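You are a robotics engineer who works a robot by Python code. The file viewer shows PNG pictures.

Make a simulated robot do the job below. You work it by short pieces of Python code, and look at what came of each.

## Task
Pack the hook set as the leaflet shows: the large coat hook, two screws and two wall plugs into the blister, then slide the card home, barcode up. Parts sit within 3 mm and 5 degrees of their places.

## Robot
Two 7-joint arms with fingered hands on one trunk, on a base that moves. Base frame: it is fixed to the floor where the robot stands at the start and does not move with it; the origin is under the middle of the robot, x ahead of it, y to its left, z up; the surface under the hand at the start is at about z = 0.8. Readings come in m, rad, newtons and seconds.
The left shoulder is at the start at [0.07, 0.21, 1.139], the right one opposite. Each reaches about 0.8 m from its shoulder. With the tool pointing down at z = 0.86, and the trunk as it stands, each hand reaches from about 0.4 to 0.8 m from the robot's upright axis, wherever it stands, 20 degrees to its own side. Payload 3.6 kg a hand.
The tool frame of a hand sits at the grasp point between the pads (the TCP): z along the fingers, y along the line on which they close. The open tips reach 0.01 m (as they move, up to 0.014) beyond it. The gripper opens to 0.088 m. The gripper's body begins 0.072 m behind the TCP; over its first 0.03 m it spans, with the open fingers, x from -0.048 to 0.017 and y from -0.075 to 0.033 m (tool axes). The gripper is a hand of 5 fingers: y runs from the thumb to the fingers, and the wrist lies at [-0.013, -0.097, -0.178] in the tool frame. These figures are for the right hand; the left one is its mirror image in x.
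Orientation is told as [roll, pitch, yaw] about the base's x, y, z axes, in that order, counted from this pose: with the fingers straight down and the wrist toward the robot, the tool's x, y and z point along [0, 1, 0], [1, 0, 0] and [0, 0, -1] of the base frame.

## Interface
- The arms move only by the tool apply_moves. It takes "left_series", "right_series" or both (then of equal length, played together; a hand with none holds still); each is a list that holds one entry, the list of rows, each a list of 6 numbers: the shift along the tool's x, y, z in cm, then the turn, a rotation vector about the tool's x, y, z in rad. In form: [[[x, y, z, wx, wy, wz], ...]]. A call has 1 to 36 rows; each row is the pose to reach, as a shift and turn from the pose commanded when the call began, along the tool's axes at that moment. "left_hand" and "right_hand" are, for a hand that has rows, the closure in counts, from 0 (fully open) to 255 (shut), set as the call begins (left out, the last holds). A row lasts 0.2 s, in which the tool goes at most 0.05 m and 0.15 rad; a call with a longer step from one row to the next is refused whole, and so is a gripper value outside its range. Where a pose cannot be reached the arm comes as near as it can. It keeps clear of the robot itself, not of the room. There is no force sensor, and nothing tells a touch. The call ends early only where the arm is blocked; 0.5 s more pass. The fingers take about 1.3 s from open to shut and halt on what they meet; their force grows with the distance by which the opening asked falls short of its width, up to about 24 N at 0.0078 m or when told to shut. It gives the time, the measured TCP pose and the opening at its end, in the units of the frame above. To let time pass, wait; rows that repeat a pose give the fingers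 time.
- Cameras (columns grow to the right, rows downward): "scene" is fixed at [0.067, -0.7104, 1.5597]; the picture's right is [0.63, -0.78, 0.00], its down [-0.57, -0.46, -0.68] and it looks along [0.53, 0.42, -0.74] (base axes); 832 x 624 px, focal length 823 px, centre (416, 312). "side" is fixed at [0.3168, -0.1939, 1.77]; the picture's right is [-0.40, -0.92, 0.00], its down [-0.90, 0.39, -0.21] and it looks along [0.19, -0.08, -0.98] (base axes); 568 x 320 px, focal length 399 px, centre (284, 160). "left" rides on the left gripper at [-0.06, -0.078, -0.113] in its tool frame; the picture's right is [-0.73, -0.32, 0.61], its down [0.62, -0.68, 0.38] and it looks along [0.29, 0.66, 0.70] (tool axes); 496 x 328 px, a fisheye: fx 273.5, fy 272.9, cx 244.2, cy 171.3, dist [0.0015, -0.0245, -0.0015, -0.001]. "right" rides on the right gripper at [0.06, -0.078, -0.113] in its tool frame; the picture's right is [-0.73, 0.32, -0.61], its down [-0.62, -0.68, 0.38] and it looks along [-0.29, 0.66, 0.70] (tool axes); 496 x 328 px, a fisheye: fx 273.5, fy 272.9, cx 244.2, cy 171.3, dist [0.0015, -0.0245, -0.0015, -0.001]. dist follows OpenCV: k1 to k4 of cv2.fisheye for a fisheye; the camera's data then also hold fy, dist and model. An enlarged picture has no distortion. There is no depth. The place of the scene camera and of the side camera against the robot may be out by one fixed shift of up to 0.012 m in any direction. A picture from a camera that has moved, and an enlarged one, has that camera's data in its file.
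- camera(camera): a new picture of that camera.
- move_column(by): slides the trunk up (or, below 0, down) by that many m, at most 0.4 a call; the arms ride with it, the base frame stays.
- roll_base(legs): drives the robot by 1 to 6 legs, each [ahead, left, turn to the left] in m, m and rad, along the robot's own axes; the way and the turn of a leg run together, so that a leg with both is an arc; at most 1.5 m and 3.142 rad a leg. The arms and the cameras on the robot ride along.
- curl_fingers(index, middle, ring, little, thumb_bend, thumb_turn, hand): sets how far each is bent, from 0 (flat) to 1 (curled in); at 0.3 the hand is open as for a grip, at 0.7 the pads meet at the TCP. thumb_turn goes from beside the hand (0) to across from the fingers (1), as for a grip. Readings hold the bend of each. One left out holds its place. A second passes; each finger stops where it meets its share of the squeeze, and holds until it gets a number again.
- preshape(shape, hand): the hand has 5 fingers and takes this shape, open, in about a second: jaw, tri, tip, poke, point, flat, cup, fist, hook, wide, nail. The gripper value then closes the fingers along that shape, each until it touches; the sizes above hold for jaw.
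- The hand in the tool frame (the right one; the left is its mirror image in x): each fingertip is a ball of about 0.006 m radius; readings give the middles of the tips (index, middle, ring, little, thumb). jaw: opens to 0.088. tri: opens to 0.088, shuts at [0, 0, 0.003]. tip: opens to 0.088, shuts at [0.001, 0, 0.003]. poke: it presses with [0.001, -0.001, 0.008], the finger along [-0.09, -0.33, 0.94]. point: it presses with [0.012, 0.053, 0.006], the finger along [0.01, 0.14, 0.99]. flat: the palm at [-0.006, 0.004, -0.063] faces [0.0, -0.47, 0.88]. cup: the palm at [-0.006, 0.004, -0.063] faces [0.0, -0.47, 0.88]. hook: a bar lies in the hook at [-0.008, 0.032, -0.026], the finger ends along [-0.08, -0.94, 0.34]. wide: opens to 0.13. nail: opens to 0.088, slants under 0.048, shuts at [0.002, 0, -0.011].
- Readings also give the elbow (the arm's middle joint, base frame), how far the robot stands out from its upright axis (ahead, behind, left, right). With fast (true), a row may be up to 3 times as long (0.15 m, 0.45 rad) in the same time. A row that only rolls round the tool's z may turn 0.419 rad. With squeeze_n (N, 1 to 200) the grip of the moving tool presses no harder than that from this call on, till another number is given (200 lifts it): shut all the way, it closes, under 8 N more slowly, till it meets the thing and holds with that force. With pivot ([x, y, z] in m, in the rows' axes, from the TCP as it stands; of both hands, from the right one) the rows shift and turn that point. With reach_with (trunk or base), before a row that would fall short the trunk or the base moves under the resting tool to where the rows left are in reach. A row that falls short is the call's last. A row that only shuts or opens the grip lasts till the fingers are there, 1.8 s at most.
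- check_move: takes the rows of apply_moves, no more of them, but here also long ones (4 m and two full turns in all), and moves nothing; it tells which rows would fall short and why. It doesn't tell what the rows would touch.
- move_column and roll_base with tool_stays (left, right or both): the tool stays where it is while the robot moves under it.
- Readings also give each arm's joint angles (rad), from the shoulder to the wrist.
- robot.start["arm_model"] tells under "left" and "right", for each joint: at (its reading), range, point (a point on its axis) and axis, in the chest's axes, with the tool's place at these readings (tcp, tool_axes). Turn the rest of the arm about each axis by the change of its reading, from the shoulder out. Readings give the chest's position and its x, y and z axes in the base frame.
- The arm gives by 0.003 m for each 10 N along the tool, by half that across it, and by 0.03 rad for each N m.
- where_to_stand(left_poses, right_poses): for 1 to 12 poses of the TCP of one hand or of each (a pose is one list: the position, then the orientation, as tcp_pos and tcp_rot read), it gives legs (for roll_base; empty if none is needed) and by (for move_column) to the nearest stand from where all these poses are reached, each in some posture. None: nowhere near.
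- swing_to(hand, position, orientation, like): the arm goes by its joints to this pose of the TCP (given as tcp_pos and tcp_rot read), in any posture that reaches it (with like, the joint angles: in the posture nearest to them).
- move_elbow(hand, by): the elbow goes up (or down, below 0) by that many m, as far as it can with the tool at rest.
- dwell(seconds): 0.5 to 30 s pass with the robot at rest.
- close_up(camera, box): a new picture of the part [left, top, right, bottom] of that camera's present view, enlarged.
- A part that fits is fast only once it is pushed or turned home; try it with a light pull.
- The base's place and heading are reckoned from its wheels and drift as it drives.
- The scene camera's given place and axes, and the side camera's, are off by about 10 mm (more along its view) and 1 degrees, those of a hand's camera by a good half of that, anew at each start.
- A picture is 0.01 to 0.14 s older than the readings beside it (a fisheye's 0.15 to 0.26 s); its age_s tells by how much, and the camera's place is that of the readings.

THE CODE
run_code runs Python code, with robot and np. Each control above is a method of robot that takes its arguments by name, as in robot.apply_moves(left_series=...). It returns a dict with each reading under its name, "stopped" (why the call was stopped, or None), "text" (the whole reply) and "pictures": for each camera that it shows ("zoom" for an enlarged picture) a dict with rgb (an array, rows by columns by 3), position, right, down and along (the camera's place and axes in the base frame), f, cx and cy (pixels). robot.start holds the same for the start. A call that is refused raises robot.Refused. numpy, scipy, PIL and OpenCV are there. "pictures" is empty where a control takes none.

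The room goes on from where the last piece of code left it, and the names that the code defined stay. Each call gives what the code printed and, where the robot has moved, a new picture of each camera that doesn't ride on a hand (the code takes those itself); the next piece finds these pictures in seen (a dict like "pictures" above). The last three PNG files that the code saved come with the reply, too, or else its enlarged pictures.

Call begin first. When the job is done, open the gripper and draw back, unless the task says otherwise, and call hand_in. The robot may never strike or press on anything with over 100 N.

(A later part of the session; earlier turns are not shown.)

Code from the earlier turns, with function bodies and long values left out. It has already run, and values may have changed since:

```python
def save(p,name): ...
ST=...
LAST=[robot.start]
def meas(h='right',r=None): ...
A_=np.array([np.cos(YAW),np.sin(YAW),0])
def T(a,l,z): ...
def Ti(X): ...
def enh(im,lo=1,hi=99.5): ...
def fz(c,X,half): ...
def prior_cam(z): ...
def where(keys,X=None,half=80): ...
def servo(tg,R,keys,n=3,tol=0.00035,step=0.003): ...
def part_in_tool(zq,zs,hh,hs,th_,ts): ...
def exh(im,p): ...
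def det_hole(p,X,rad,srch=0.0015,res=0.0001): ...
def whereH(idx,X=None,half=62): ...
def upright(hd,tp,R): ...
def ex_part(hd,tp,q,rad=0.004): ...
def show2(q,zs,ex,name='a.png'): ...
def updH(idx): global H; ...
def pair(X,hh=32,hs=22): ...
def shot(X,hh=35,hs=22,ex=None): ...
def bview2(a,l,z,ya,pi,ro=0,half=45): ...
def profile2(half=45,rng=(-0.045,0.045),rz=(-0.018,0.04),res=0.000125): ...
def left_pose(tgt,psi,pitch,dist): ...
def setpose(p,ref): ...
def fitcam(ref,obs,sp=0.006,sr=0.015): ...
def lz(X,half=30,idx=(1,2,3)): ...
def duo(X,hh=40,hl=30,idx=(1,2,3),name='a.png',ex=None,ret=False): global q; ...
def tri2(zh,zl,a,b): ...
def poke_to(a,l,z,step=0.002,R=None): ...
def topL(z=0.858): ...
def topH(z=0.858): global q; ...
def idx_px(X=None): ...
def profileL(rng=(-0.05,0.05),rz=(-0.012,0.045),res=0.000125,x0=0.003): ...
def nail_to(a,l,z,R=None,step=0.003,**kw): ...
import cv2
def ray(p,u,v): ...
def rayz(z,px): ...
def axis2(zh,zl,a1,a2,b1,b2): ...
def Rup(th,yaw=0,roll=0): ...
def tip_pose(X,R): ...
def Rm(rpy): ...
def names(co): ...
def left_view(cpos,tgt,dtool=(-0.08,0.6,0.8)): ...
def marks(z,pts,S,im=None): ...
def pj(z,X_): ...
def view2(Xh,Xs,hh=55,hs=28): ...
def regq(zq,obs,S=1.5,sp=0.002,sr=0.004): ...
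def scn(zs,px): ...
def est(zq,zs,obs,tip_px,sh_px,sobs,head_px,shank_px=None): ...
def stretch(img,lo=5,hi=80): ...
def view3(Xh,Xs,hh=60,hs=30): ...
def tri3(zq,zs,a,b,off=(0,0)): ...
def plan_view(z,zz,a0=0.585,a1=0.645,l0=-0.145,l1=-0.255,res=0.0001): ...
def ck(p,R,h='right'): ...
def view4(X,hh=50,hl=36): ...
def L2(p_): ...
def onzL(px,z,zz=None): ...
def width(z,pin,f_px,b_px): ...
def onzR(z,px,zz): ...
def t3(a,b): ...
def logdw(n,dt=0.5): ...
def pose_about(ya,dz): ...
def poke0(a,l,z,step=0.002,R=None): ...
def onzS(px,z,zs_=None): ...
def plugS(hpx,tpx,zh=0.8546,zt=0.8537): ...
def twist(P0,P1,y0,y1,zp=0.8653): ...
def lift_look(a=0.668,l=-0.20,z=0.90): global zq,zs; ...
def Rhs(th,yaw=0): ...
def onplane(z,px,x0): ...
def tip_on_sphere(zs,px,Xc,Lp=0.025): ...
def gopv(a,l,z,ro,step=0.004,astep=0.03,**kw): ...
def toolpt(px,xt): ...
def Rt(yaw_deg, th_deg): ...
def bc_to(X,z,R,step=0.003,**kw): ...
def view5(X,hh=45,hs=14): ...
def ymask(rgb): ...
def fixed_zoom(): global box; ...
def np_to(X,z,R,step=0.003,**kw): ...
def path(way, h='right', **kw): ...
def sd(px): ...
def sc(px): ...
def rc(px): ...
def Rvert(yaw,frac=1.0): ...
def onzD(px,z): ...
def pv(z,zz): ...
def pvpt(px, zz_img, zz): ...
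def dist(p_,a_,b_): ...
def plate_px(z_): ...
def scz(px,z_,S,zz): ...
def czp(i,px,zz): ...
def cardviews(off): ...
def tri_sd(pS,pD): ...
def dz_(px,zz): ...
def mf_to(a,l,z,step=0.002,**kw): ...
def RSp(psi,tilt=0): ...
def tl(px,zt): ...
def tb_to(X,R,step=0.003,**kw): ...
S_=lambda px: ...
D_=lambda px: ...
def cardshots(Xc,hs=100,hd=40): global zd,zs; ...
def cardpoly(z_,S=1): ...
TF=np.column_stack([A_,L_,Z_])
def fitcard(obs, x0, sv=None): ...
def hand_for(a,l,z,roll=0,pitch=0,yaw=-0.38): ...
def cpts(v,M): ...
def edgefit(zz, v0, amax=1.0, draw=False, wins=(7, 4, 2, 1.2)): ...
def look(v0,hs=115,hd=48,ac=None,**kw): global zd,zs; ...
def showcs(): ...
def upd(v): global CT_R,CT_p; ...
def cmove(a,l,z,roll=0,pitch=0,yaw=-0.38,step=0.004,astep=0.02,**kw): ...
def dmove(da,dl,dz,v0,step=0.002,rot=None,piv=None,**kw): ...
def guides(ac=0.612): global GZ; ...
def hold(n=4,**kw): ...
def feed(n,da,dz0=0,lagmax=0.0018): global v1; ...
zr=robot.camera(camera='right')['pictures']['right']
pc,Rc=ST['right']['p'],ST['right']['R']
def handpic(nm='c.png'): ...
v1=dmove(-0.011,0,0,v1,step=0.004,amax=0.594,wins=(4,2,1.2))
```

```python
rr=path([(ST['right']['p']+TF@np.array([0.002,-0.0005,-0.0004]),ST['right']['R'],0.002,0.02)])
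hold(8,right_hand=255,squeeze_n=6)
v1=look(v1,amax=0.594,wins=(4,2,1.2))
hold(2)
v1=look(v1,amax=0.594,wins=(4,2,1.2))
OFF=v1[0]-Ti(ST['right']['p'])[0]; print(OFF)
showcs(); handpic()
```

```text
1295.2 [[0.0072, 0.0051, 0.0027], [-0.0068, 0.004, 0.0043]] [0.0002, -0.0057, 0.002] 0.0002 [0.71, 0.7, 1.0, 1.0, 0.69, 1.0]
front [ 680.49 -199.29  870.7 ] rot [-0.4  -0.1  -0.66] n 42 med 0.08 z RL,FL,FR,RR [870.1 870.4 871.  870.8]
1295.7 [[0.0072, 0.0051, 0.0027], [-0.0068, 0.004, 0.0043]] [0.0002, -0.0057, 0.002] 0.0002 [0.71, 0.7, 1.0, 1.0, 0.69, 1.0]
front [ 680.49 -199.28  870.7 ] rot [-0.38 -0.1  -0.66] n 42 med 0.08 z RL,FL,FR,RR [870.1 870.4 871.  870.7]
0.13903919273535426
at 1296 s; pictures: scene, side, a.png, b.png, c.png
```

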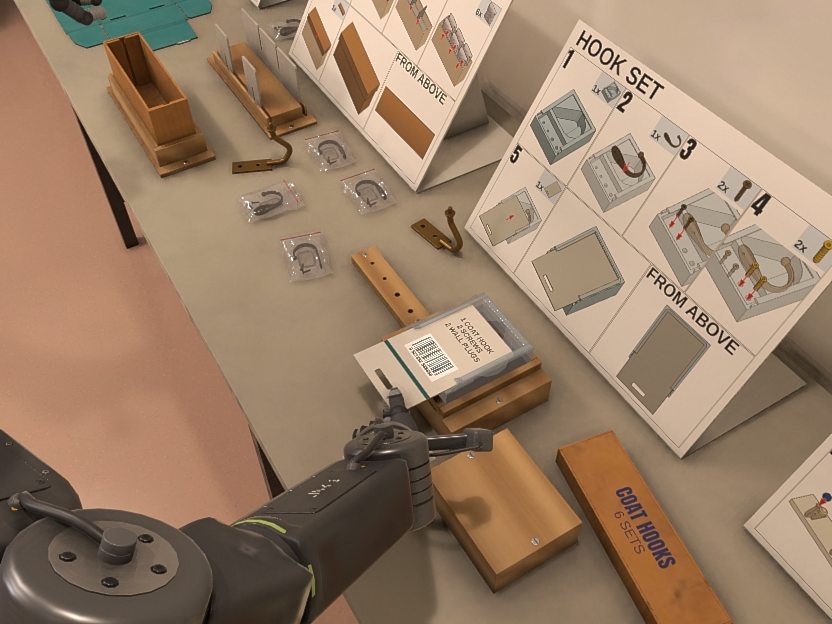

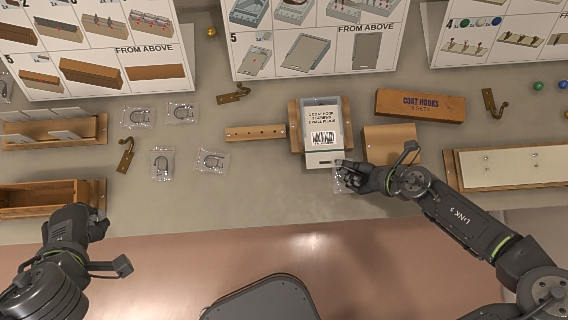

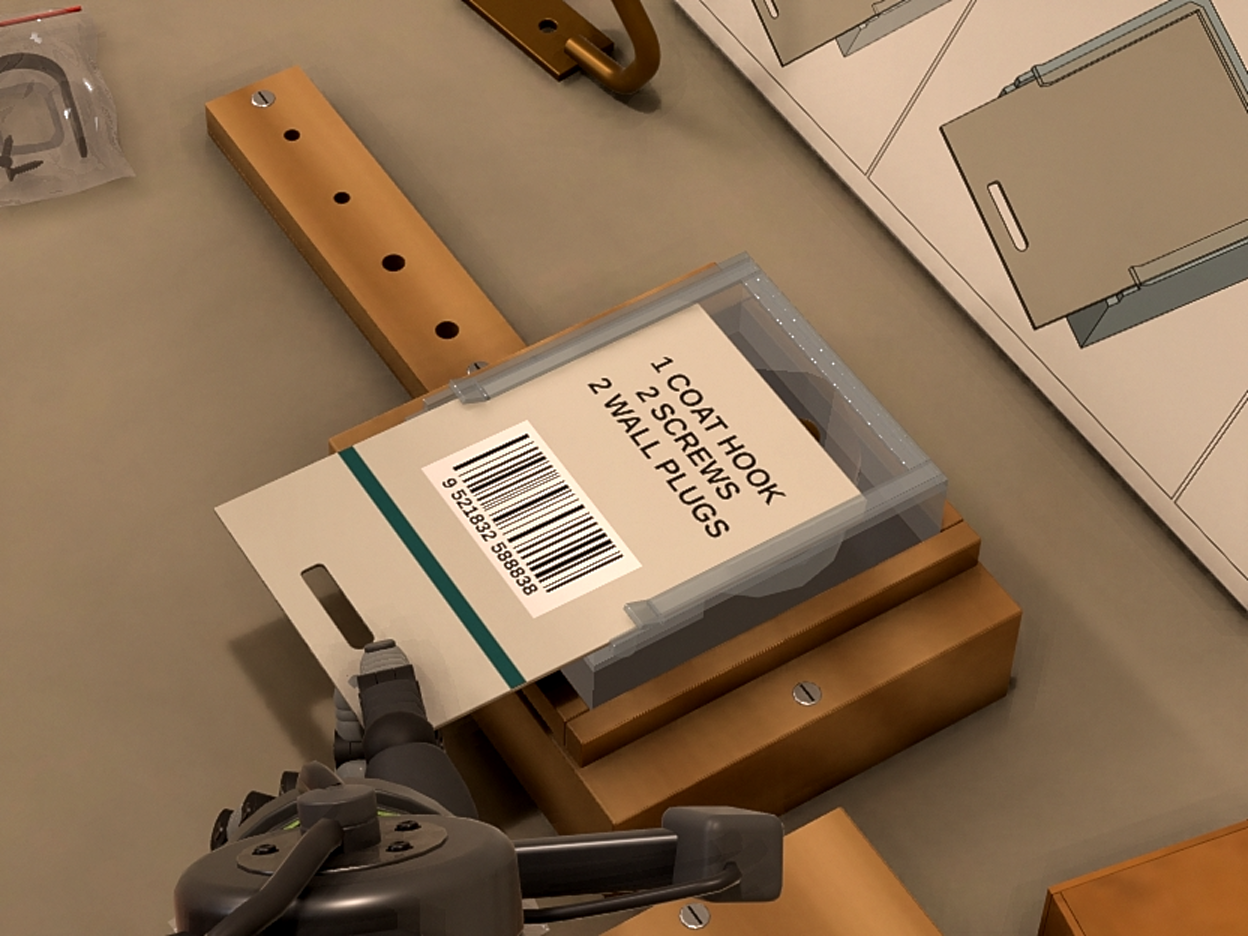

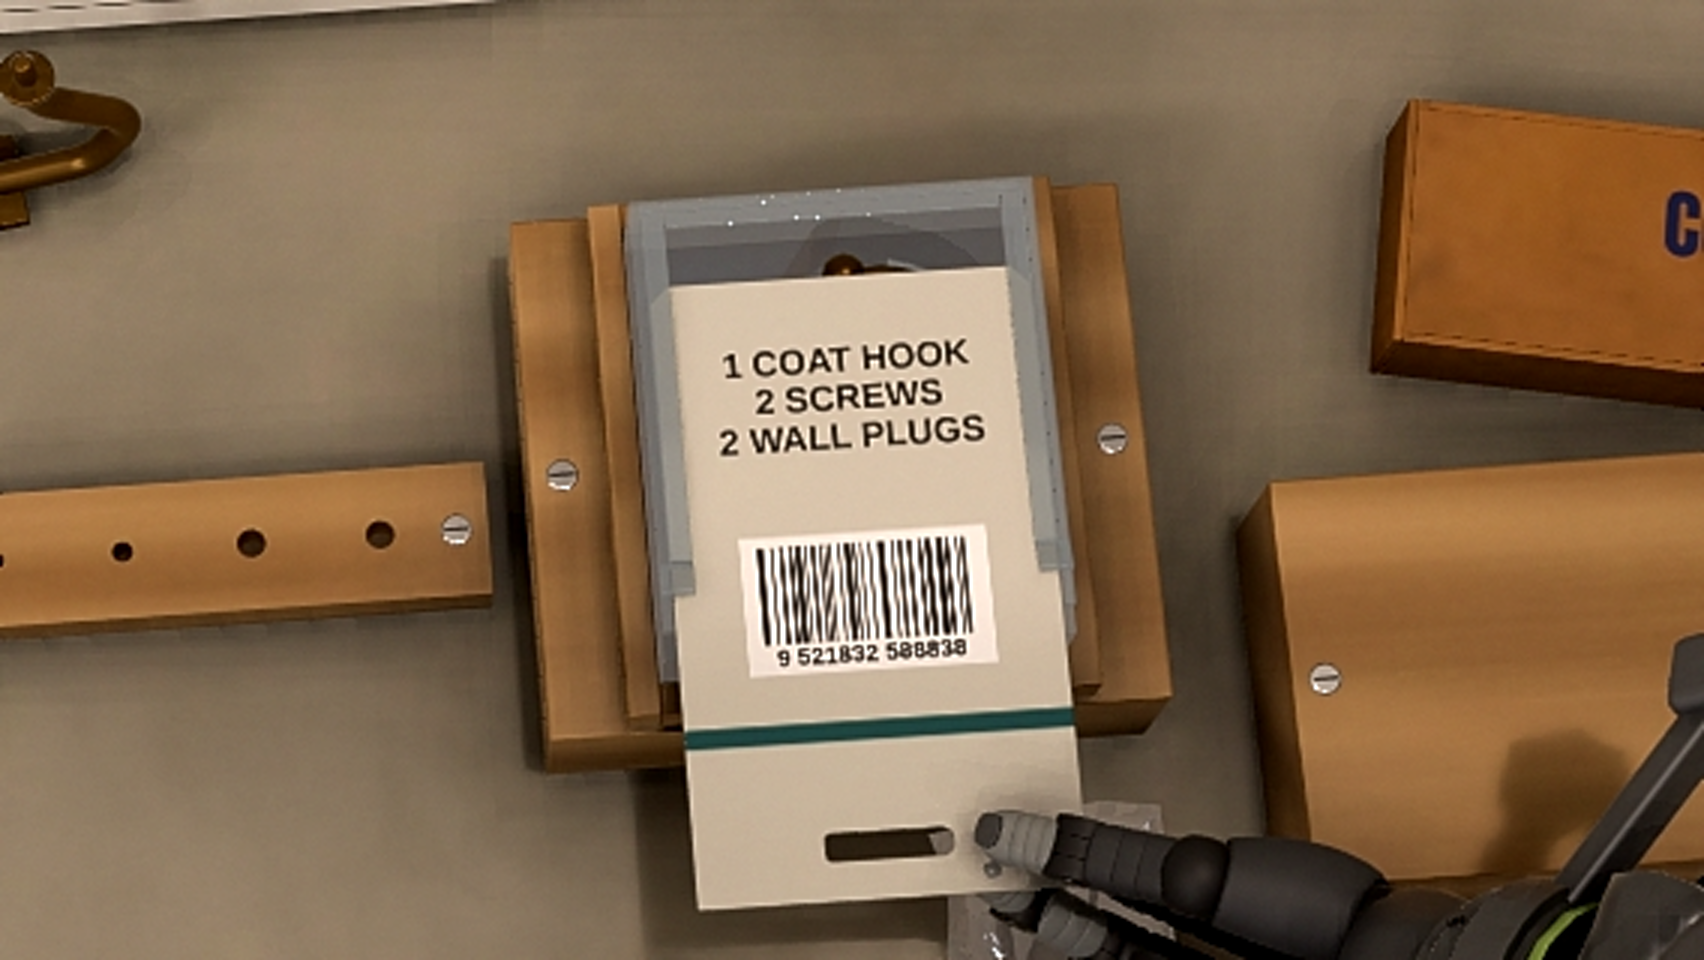

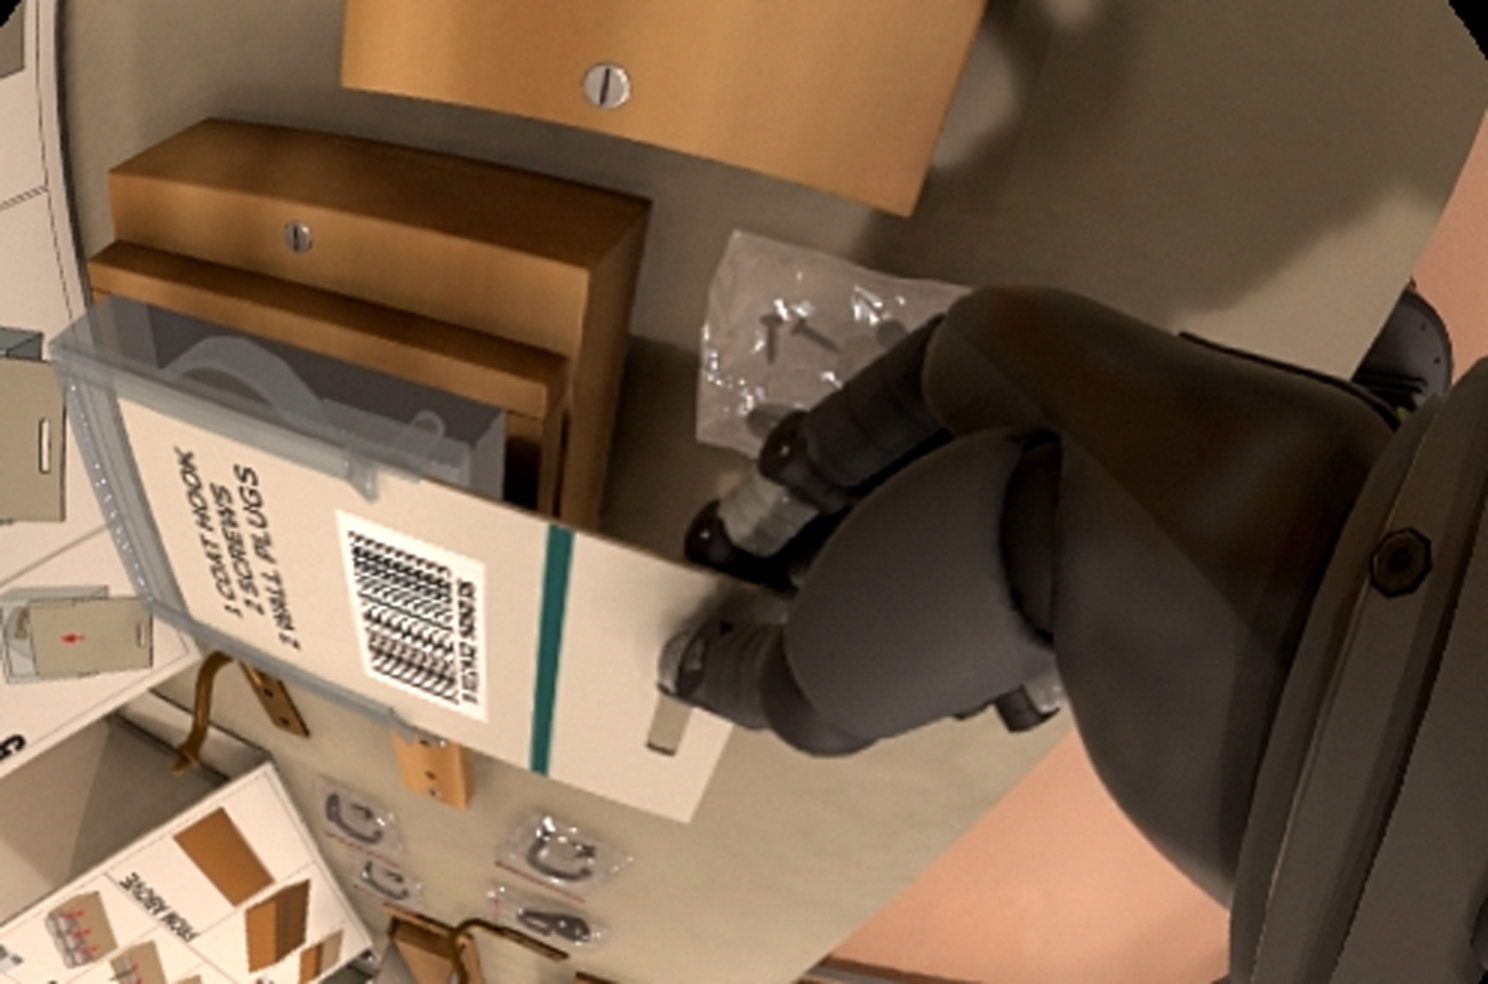

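```python
ok=feed(4,0.003,-0.0004)
guides(0.69); showcs()
```

```text
1297.2 [[0.0072, 0.0051, 0.0027], [-0.0068, 0.004, 0.0043]] [0.0002, -0.0057, 0.002] hand [ 544.2 -227.   871.3] cmd [ 544.5 -227.6  871.8]
front [ 682.96 -199.99  871.01] rot [-1.04  0.01 -0.81] n 40 med 0.07 z RL,FL,FR,RR [870.2 870.3 871.8 871.9]
   lag 0.53
stop
at 1297 s; pictures: scene, side, c.png, a.png, b.png
```

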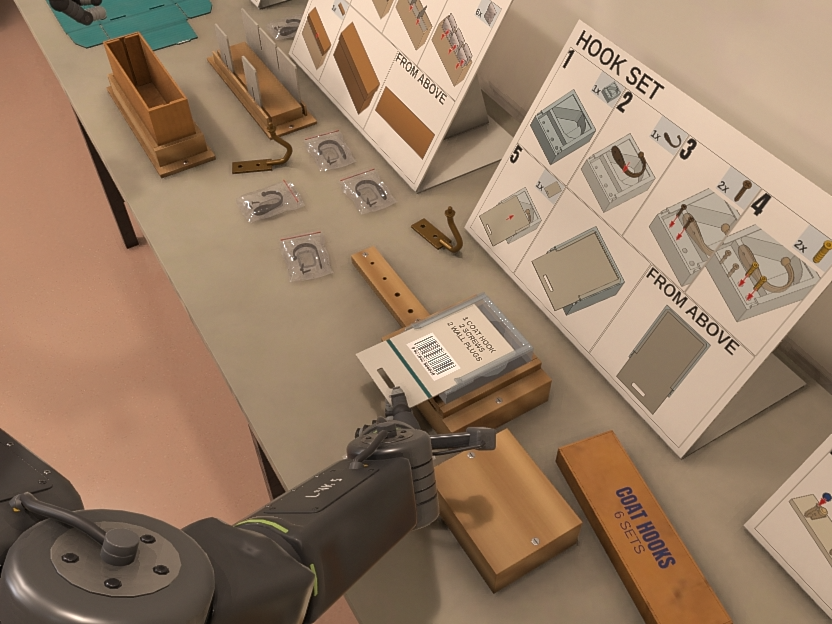

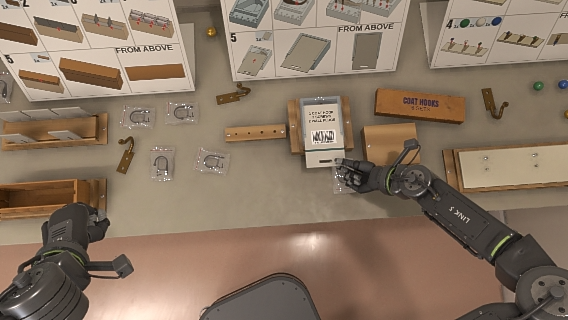

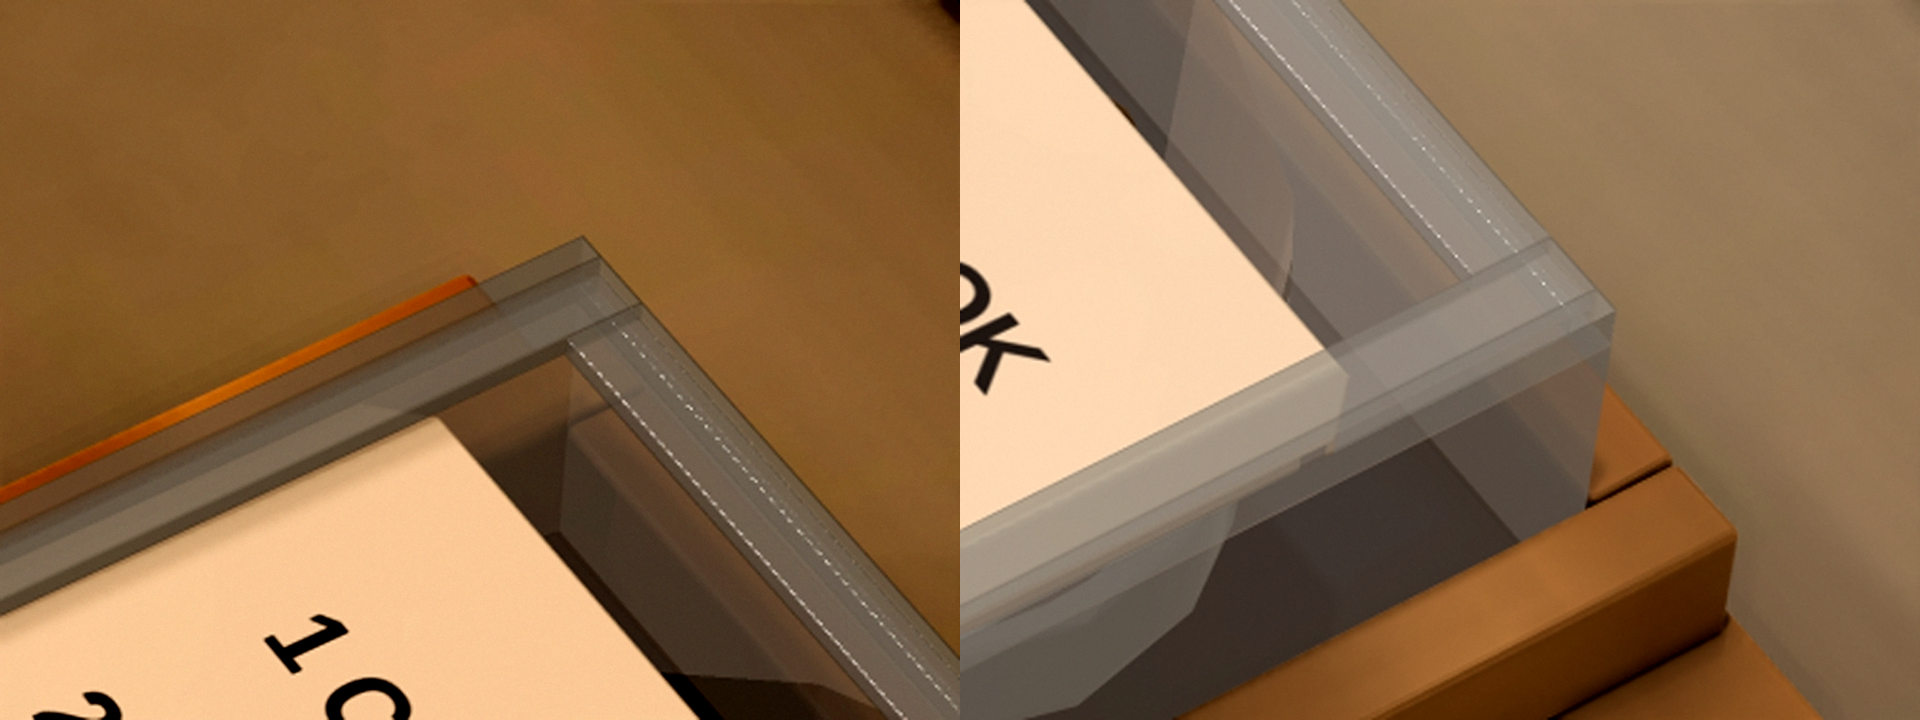

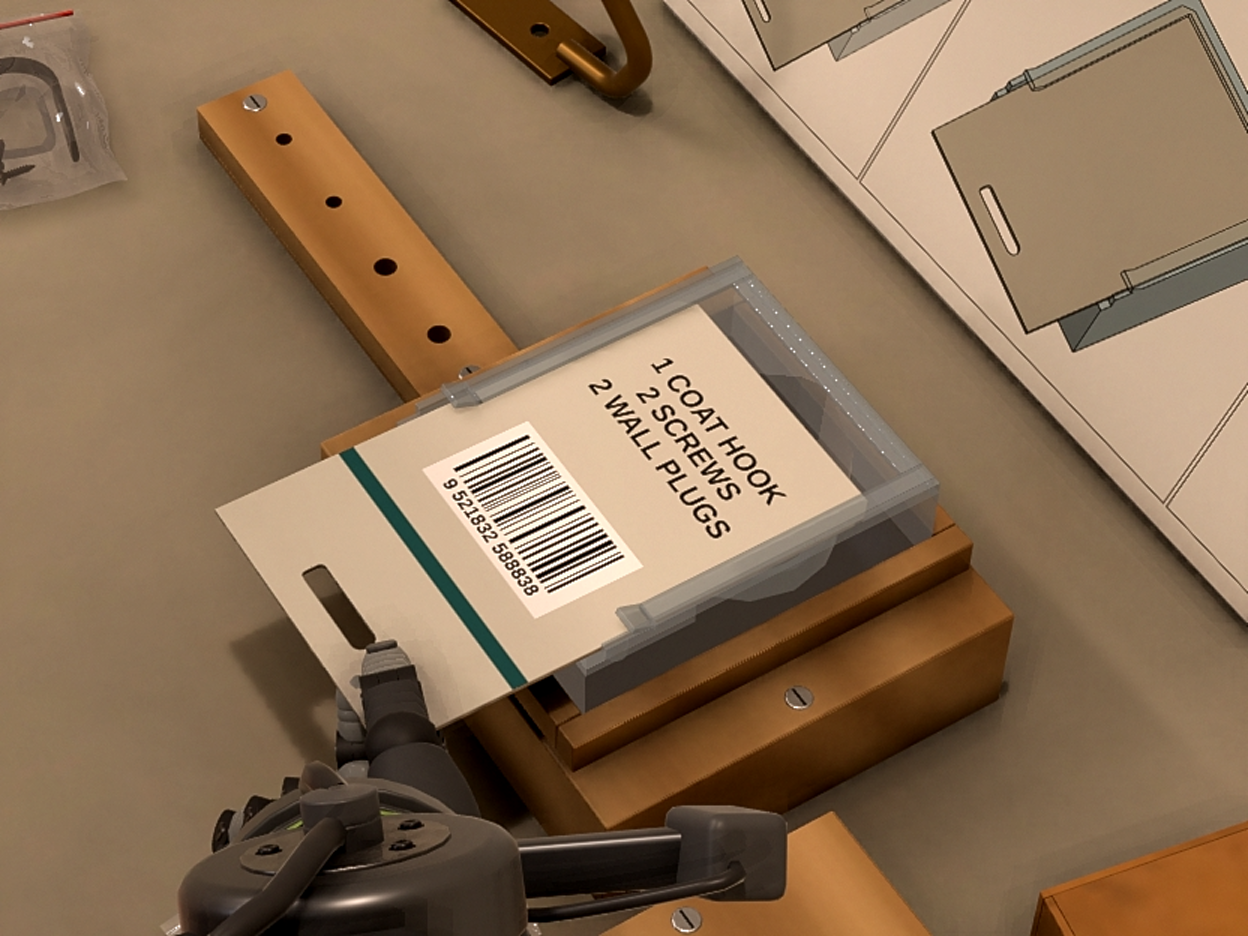

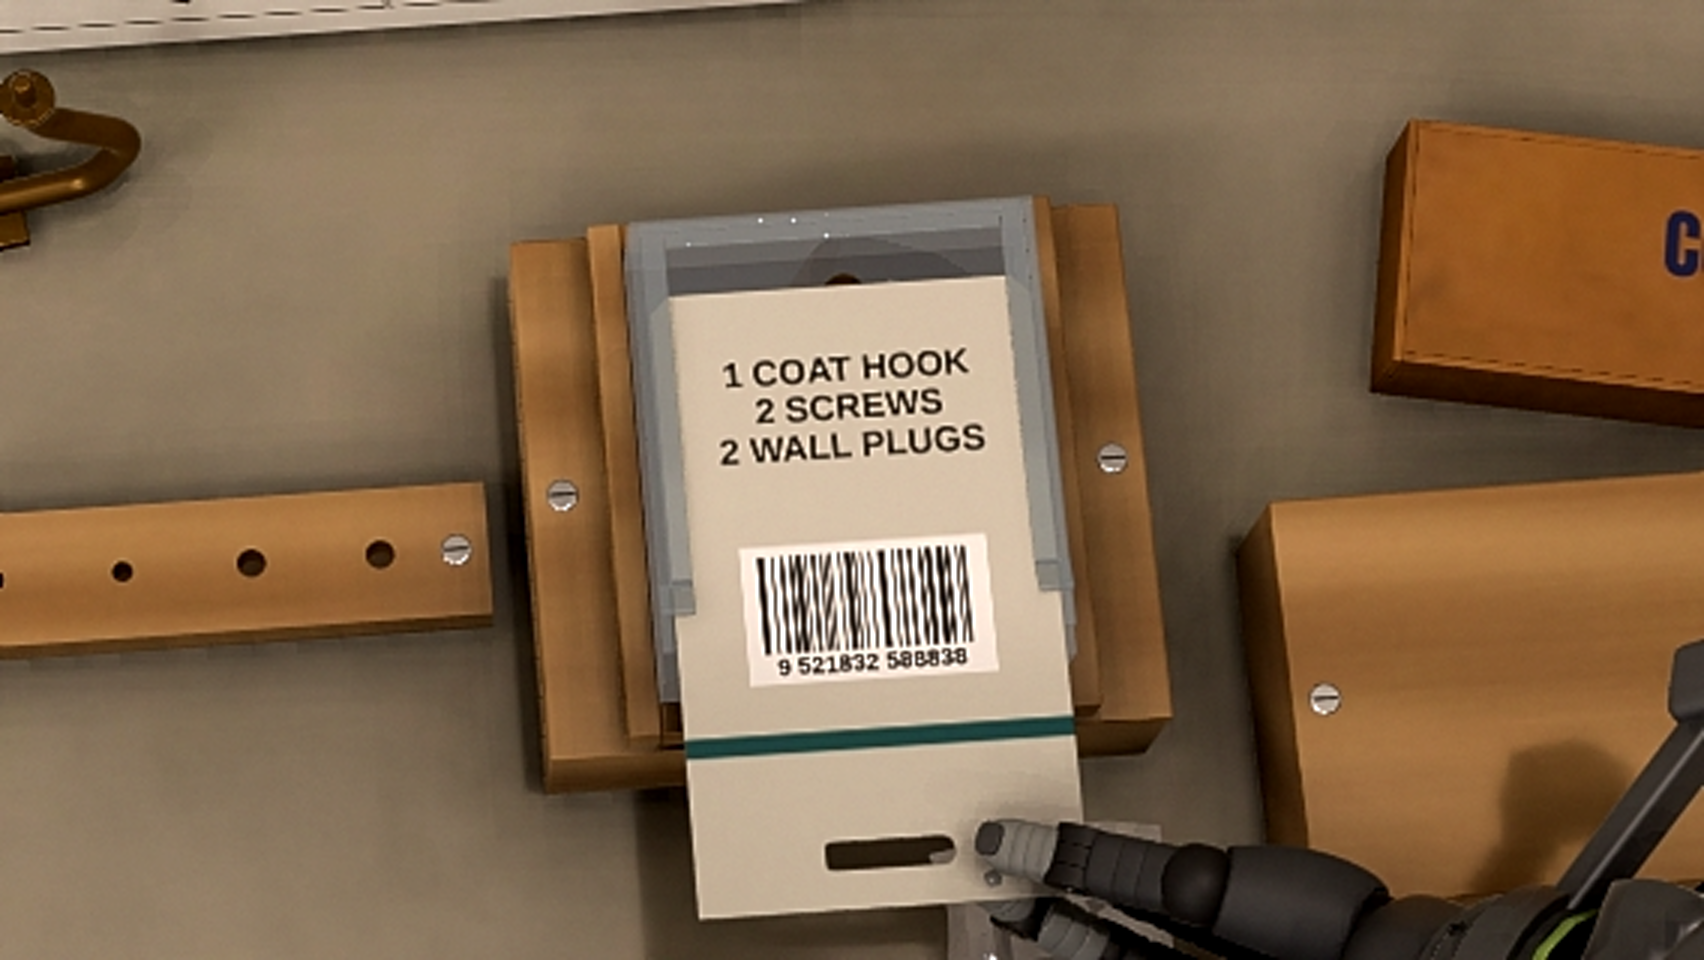

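```python
def rect(z_,a0,a1,l0,l1,zz,res=0.0001):
    aa=np.arange(a1,a0,-res); ll=np.arange(l1,l0,-res)
    src_=np.float32([pj(z_,T(a_,l_,zz))-0.5 for a_,l_ in[(a1,l1),(a1,l0),(a0,l0),(a0,l1)]])
    W,Hh=int(round((l1-l0)/res)),int(round((a1-a0)/res))
    M=cv2.getPerspectiveTransform(src_,np.float32([(0,0),(W,0),(W,Hh),(0,Hh)]))
    return cv2.warpPerspective(z_['rgb'],M,(W,Hh),flags=cv2.INTER_CUBIC)
def gray(im): return cv2.cvtColor(im,cv2.COLOR_RGB2GRAY).astype(np.float32)
zt=fz('scene',T(0.64,-0.198,0.87),85)
im0=rect(zt,0.54,0.72,-0.26,-0.135,0.8695)
TPL=gray(im0)[500:1300,300:950]; A0=0.68296
def track():
    global zt,imr
    zt=fz('scene',T(0.64,-0.198,0.87),85); imr=rect(zt,0.54,0.72,-0.26,-0.135,0.8695)
    m_=cv2.matchTemplate(gray(imr),TPL,cv2.TM_CCOEFF_NORMED); _,mx,_,(x_,y_)=cv2.minMaxLoc(m_)
    return A0+(500-y_)*1e-4,(300-x_)*1e-4,mx
def feed2(n,da,dz0=0,lagmax=0.0018):
    for it in range(n):
        rr=path([(ST['right']['p']+TF@np.array([da,-0.0066*da,dz0 if it==0 else 0]),ST['right']['R'],0.0015,0.02)])
        a_,dl_,mx=track(); lag=Ti(ST['right']['p'])[0]+OFF-a_
        print(rr['clock'],'front',round(a_*1e3,2),'dl',round(dl_*1e3,2),'q',round(mx,2),'lag',round(lag*1e3,2),'hand',(Ti(meas('right')[0])*1e3).round(1),rr['right_fingertips'][:2],rr['right_fingertips'][4])
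        if abs(lag)>lagmax: print('stop'); return False
    return True
ok=feed2(3,0.003)
guides(0.69); save(enh(imr),'a.png')
```

```text
1298.0 front 685.66 dl 0.1 q 0.99 lag 0.83 hand [ 545.9 -226.7  872.4] [[0.0072, 0.0051, 0.0027], [-0.0068, 0.004, 0.0043]] [0.0002, -0.0057, 0.002]
1298.9 front 689.26 dl 0.5 q 0.99 lag 0.23 hand [ 549.9 -227.4  871.6] [[0.0072, 0.0051, 0.0027], [-0.0068, 0.004, 0.0043]] [0.0002, -0.0057, 0.002]
1299.9 front 692.46 dl 0.5 q 0.98 lag 0.03 hand [ 553.4 -226.9  870.9] [[0.0072, 0.0051, 0.0027], [-0.0068, 0.004, 0.0043]] [0.0002, -0.0057, 0.002]
at 1300 s; pictures: scene, side, c.png, a.png
```

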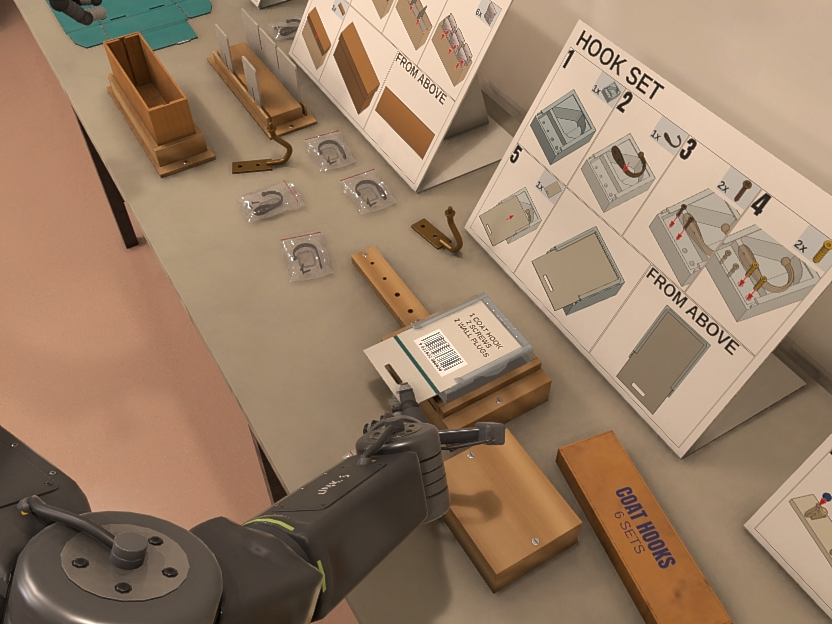

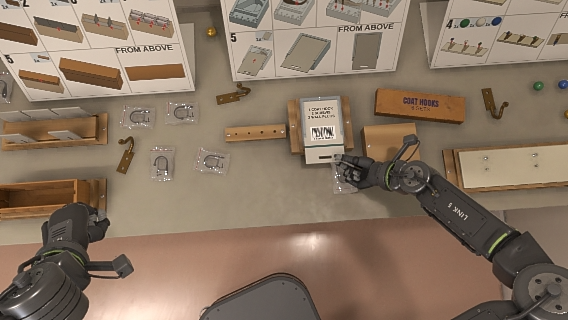

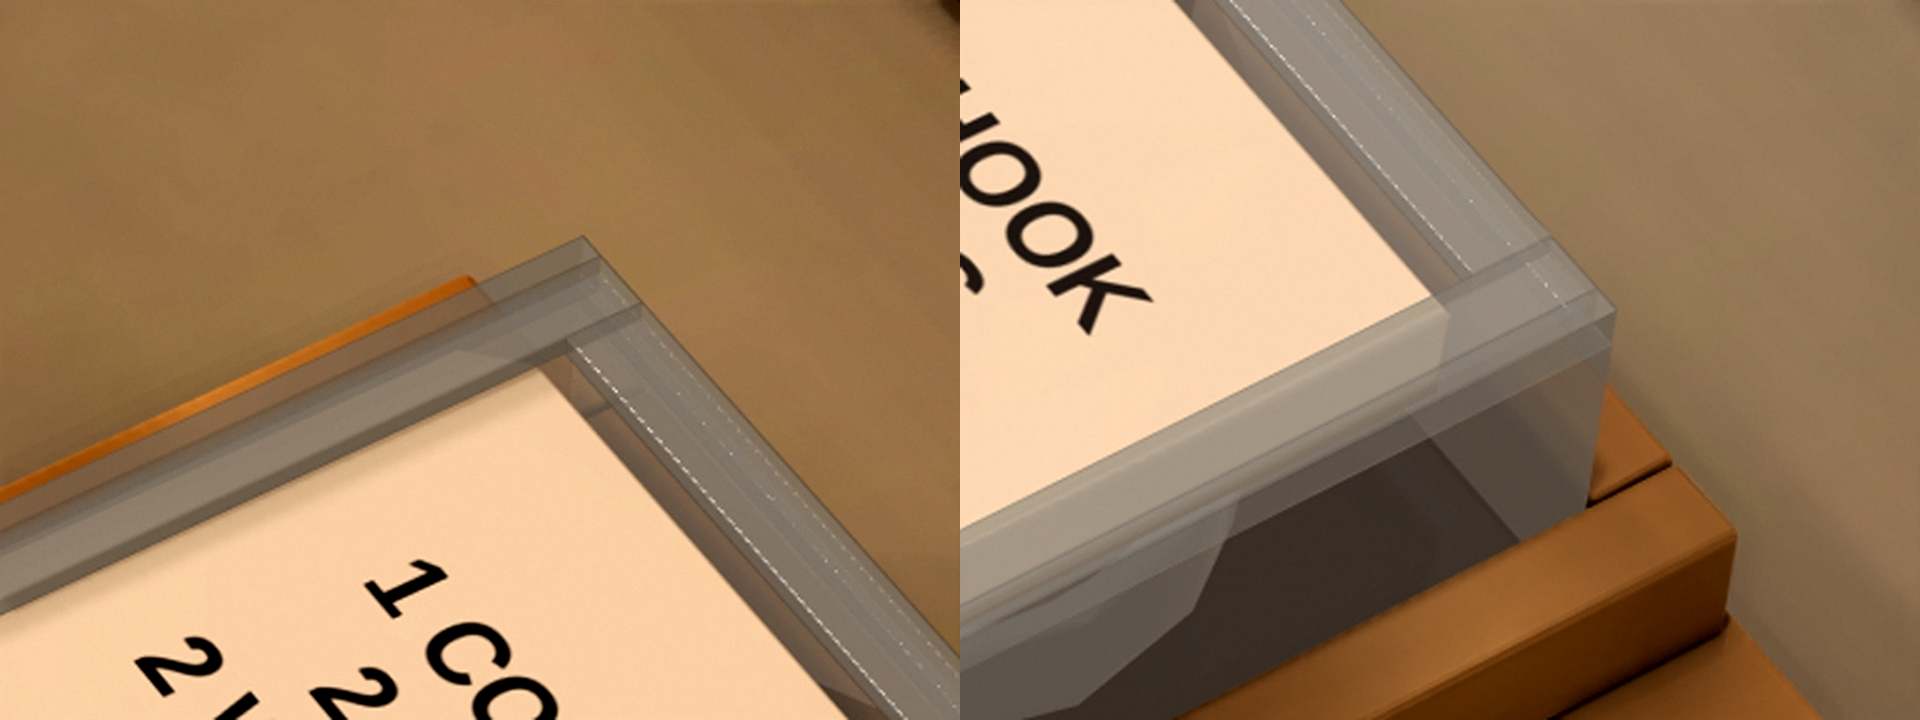

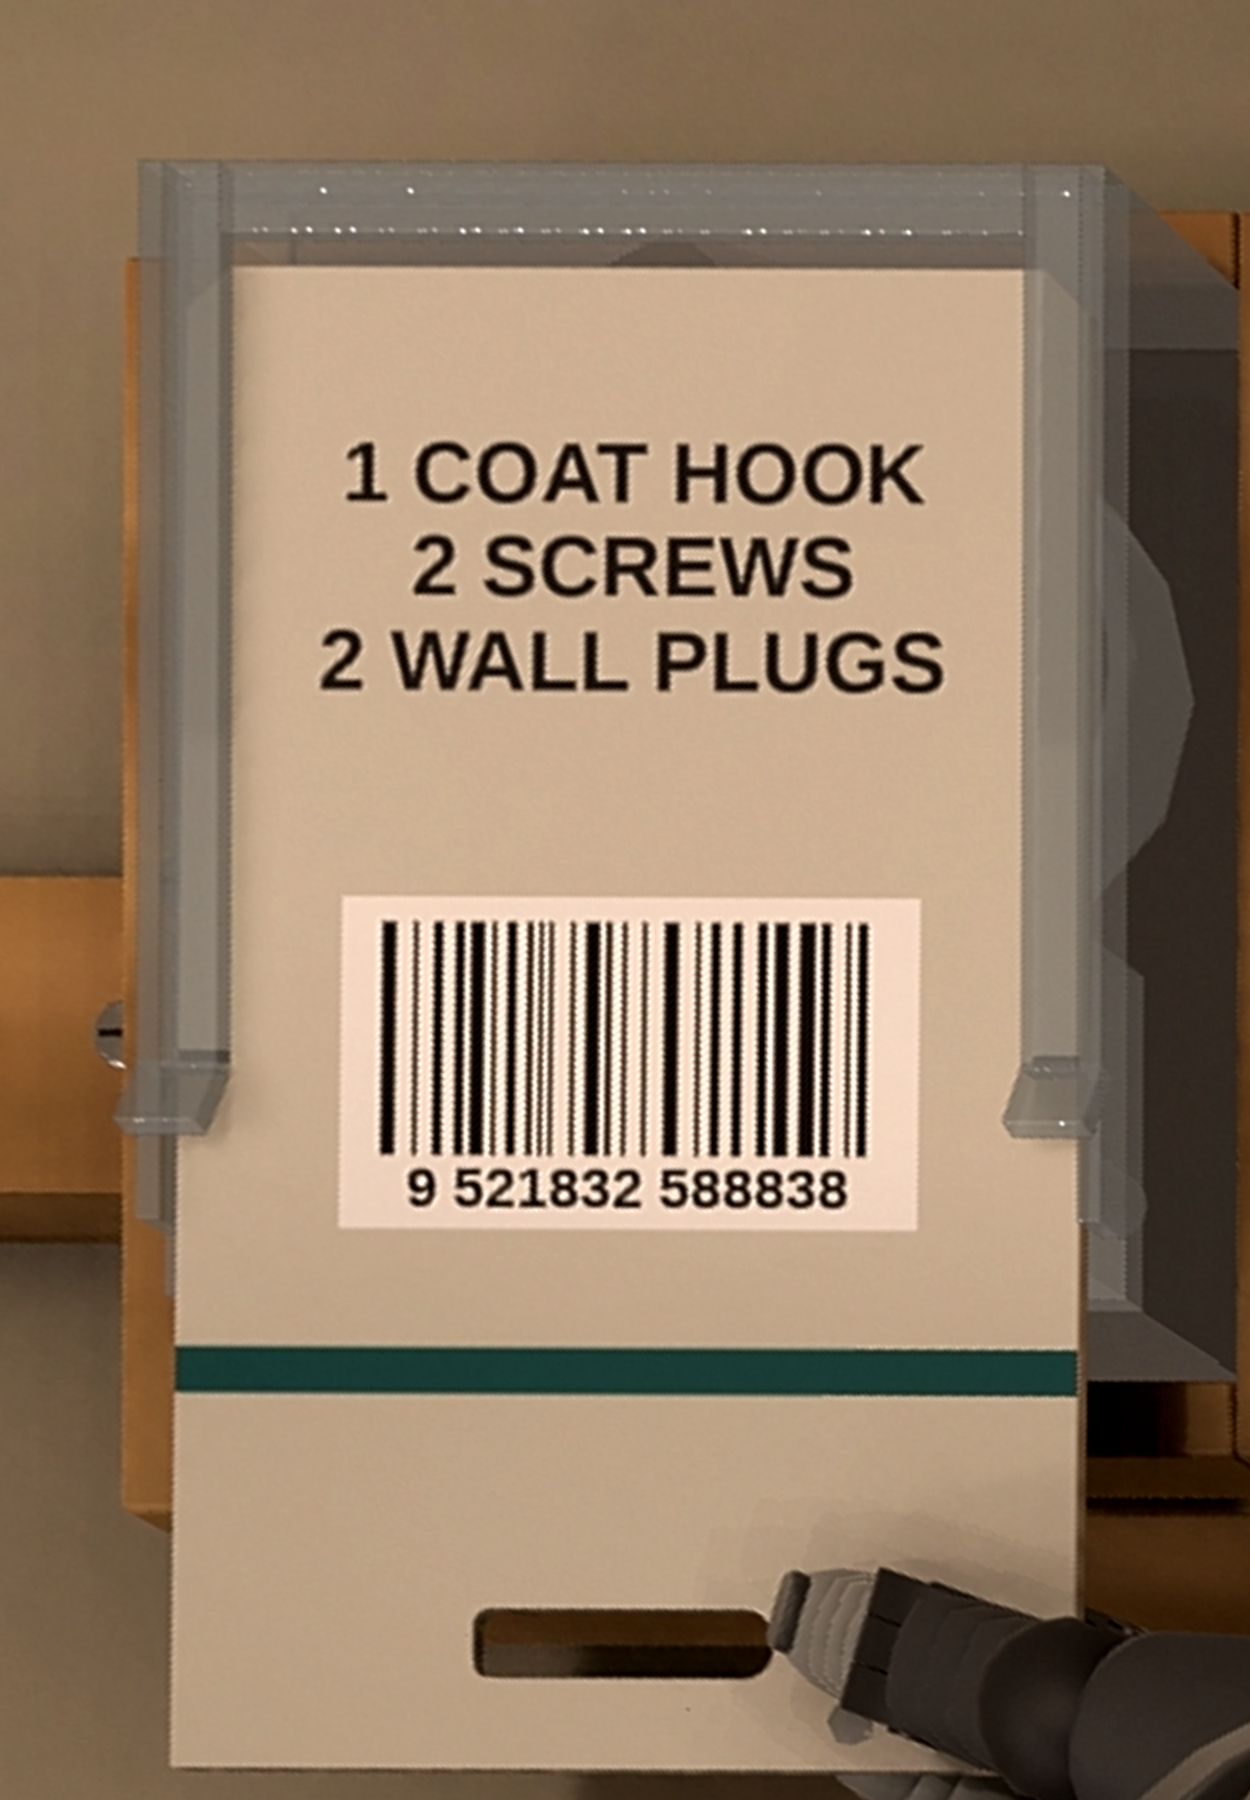

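```python
ok=feed2(6,0.0015,lagmax=0.0013)
guides(0.69); save(enh(imr),'a.png')
```

```text
1300.5 front 693.36 dl 0.5 q 0.98 lag 0.63 hand [ 553.9 -226.9  870.8] [[0.0072, 0.0051, 0.0027], [-0.0068, 0.004, 0.0043]] [0.0002, -0.0057, 0.002]
1301.3 front 695.06 dl 0.5 q 0.97 lag 0.43 hand [ 556.1 -226.8  871. ] [[0.0072, 0.0051, 0.0027], [-0.0068, 0.004, 0.0043]] [0.0002, -0.0057, 0.002]
1301.9 front 696.66 dl 0.7 q 0.98 lag 0.33 hand [ 557.8 -227.   871.7] [[0.0072, 0.0051, 0.0027], [-0.0068, 0.004, 0.0043]] [0.0002, -0.0057, 0.002]
1302.7 front 698.66 dl 0.6 q 0.9 lag -0.17 hand [ 559.3 -228.3  871.8] [[0.0072, 0.0051, 0.0027], [-0.0057, 0.0032, 0.0032]] [0.0003, -0.0076, 0.0029]
1303.3 front 699.46 dl 0.7 q 0.92 lag 0.53 hand [ 559.5 -228.9  871.5] [[0.0072, 0.0051, 0.0027], [-0.0057, 0.0032, 0.0032]] [0.0003, -0.0076, 0.0029]
1304.0 front 699.86 dl 0.9 q 0.97 lag 1.63 hand [ 561.5 -227.8  870.8] [[0.0072, 0.0051, 0.0027], [-0.0057, 0.0032, 0.0032]] [-0.0009, -0.0073, 0.0024]
stop
at 1304 s; pictures: scene, side, c.png, a.png
```

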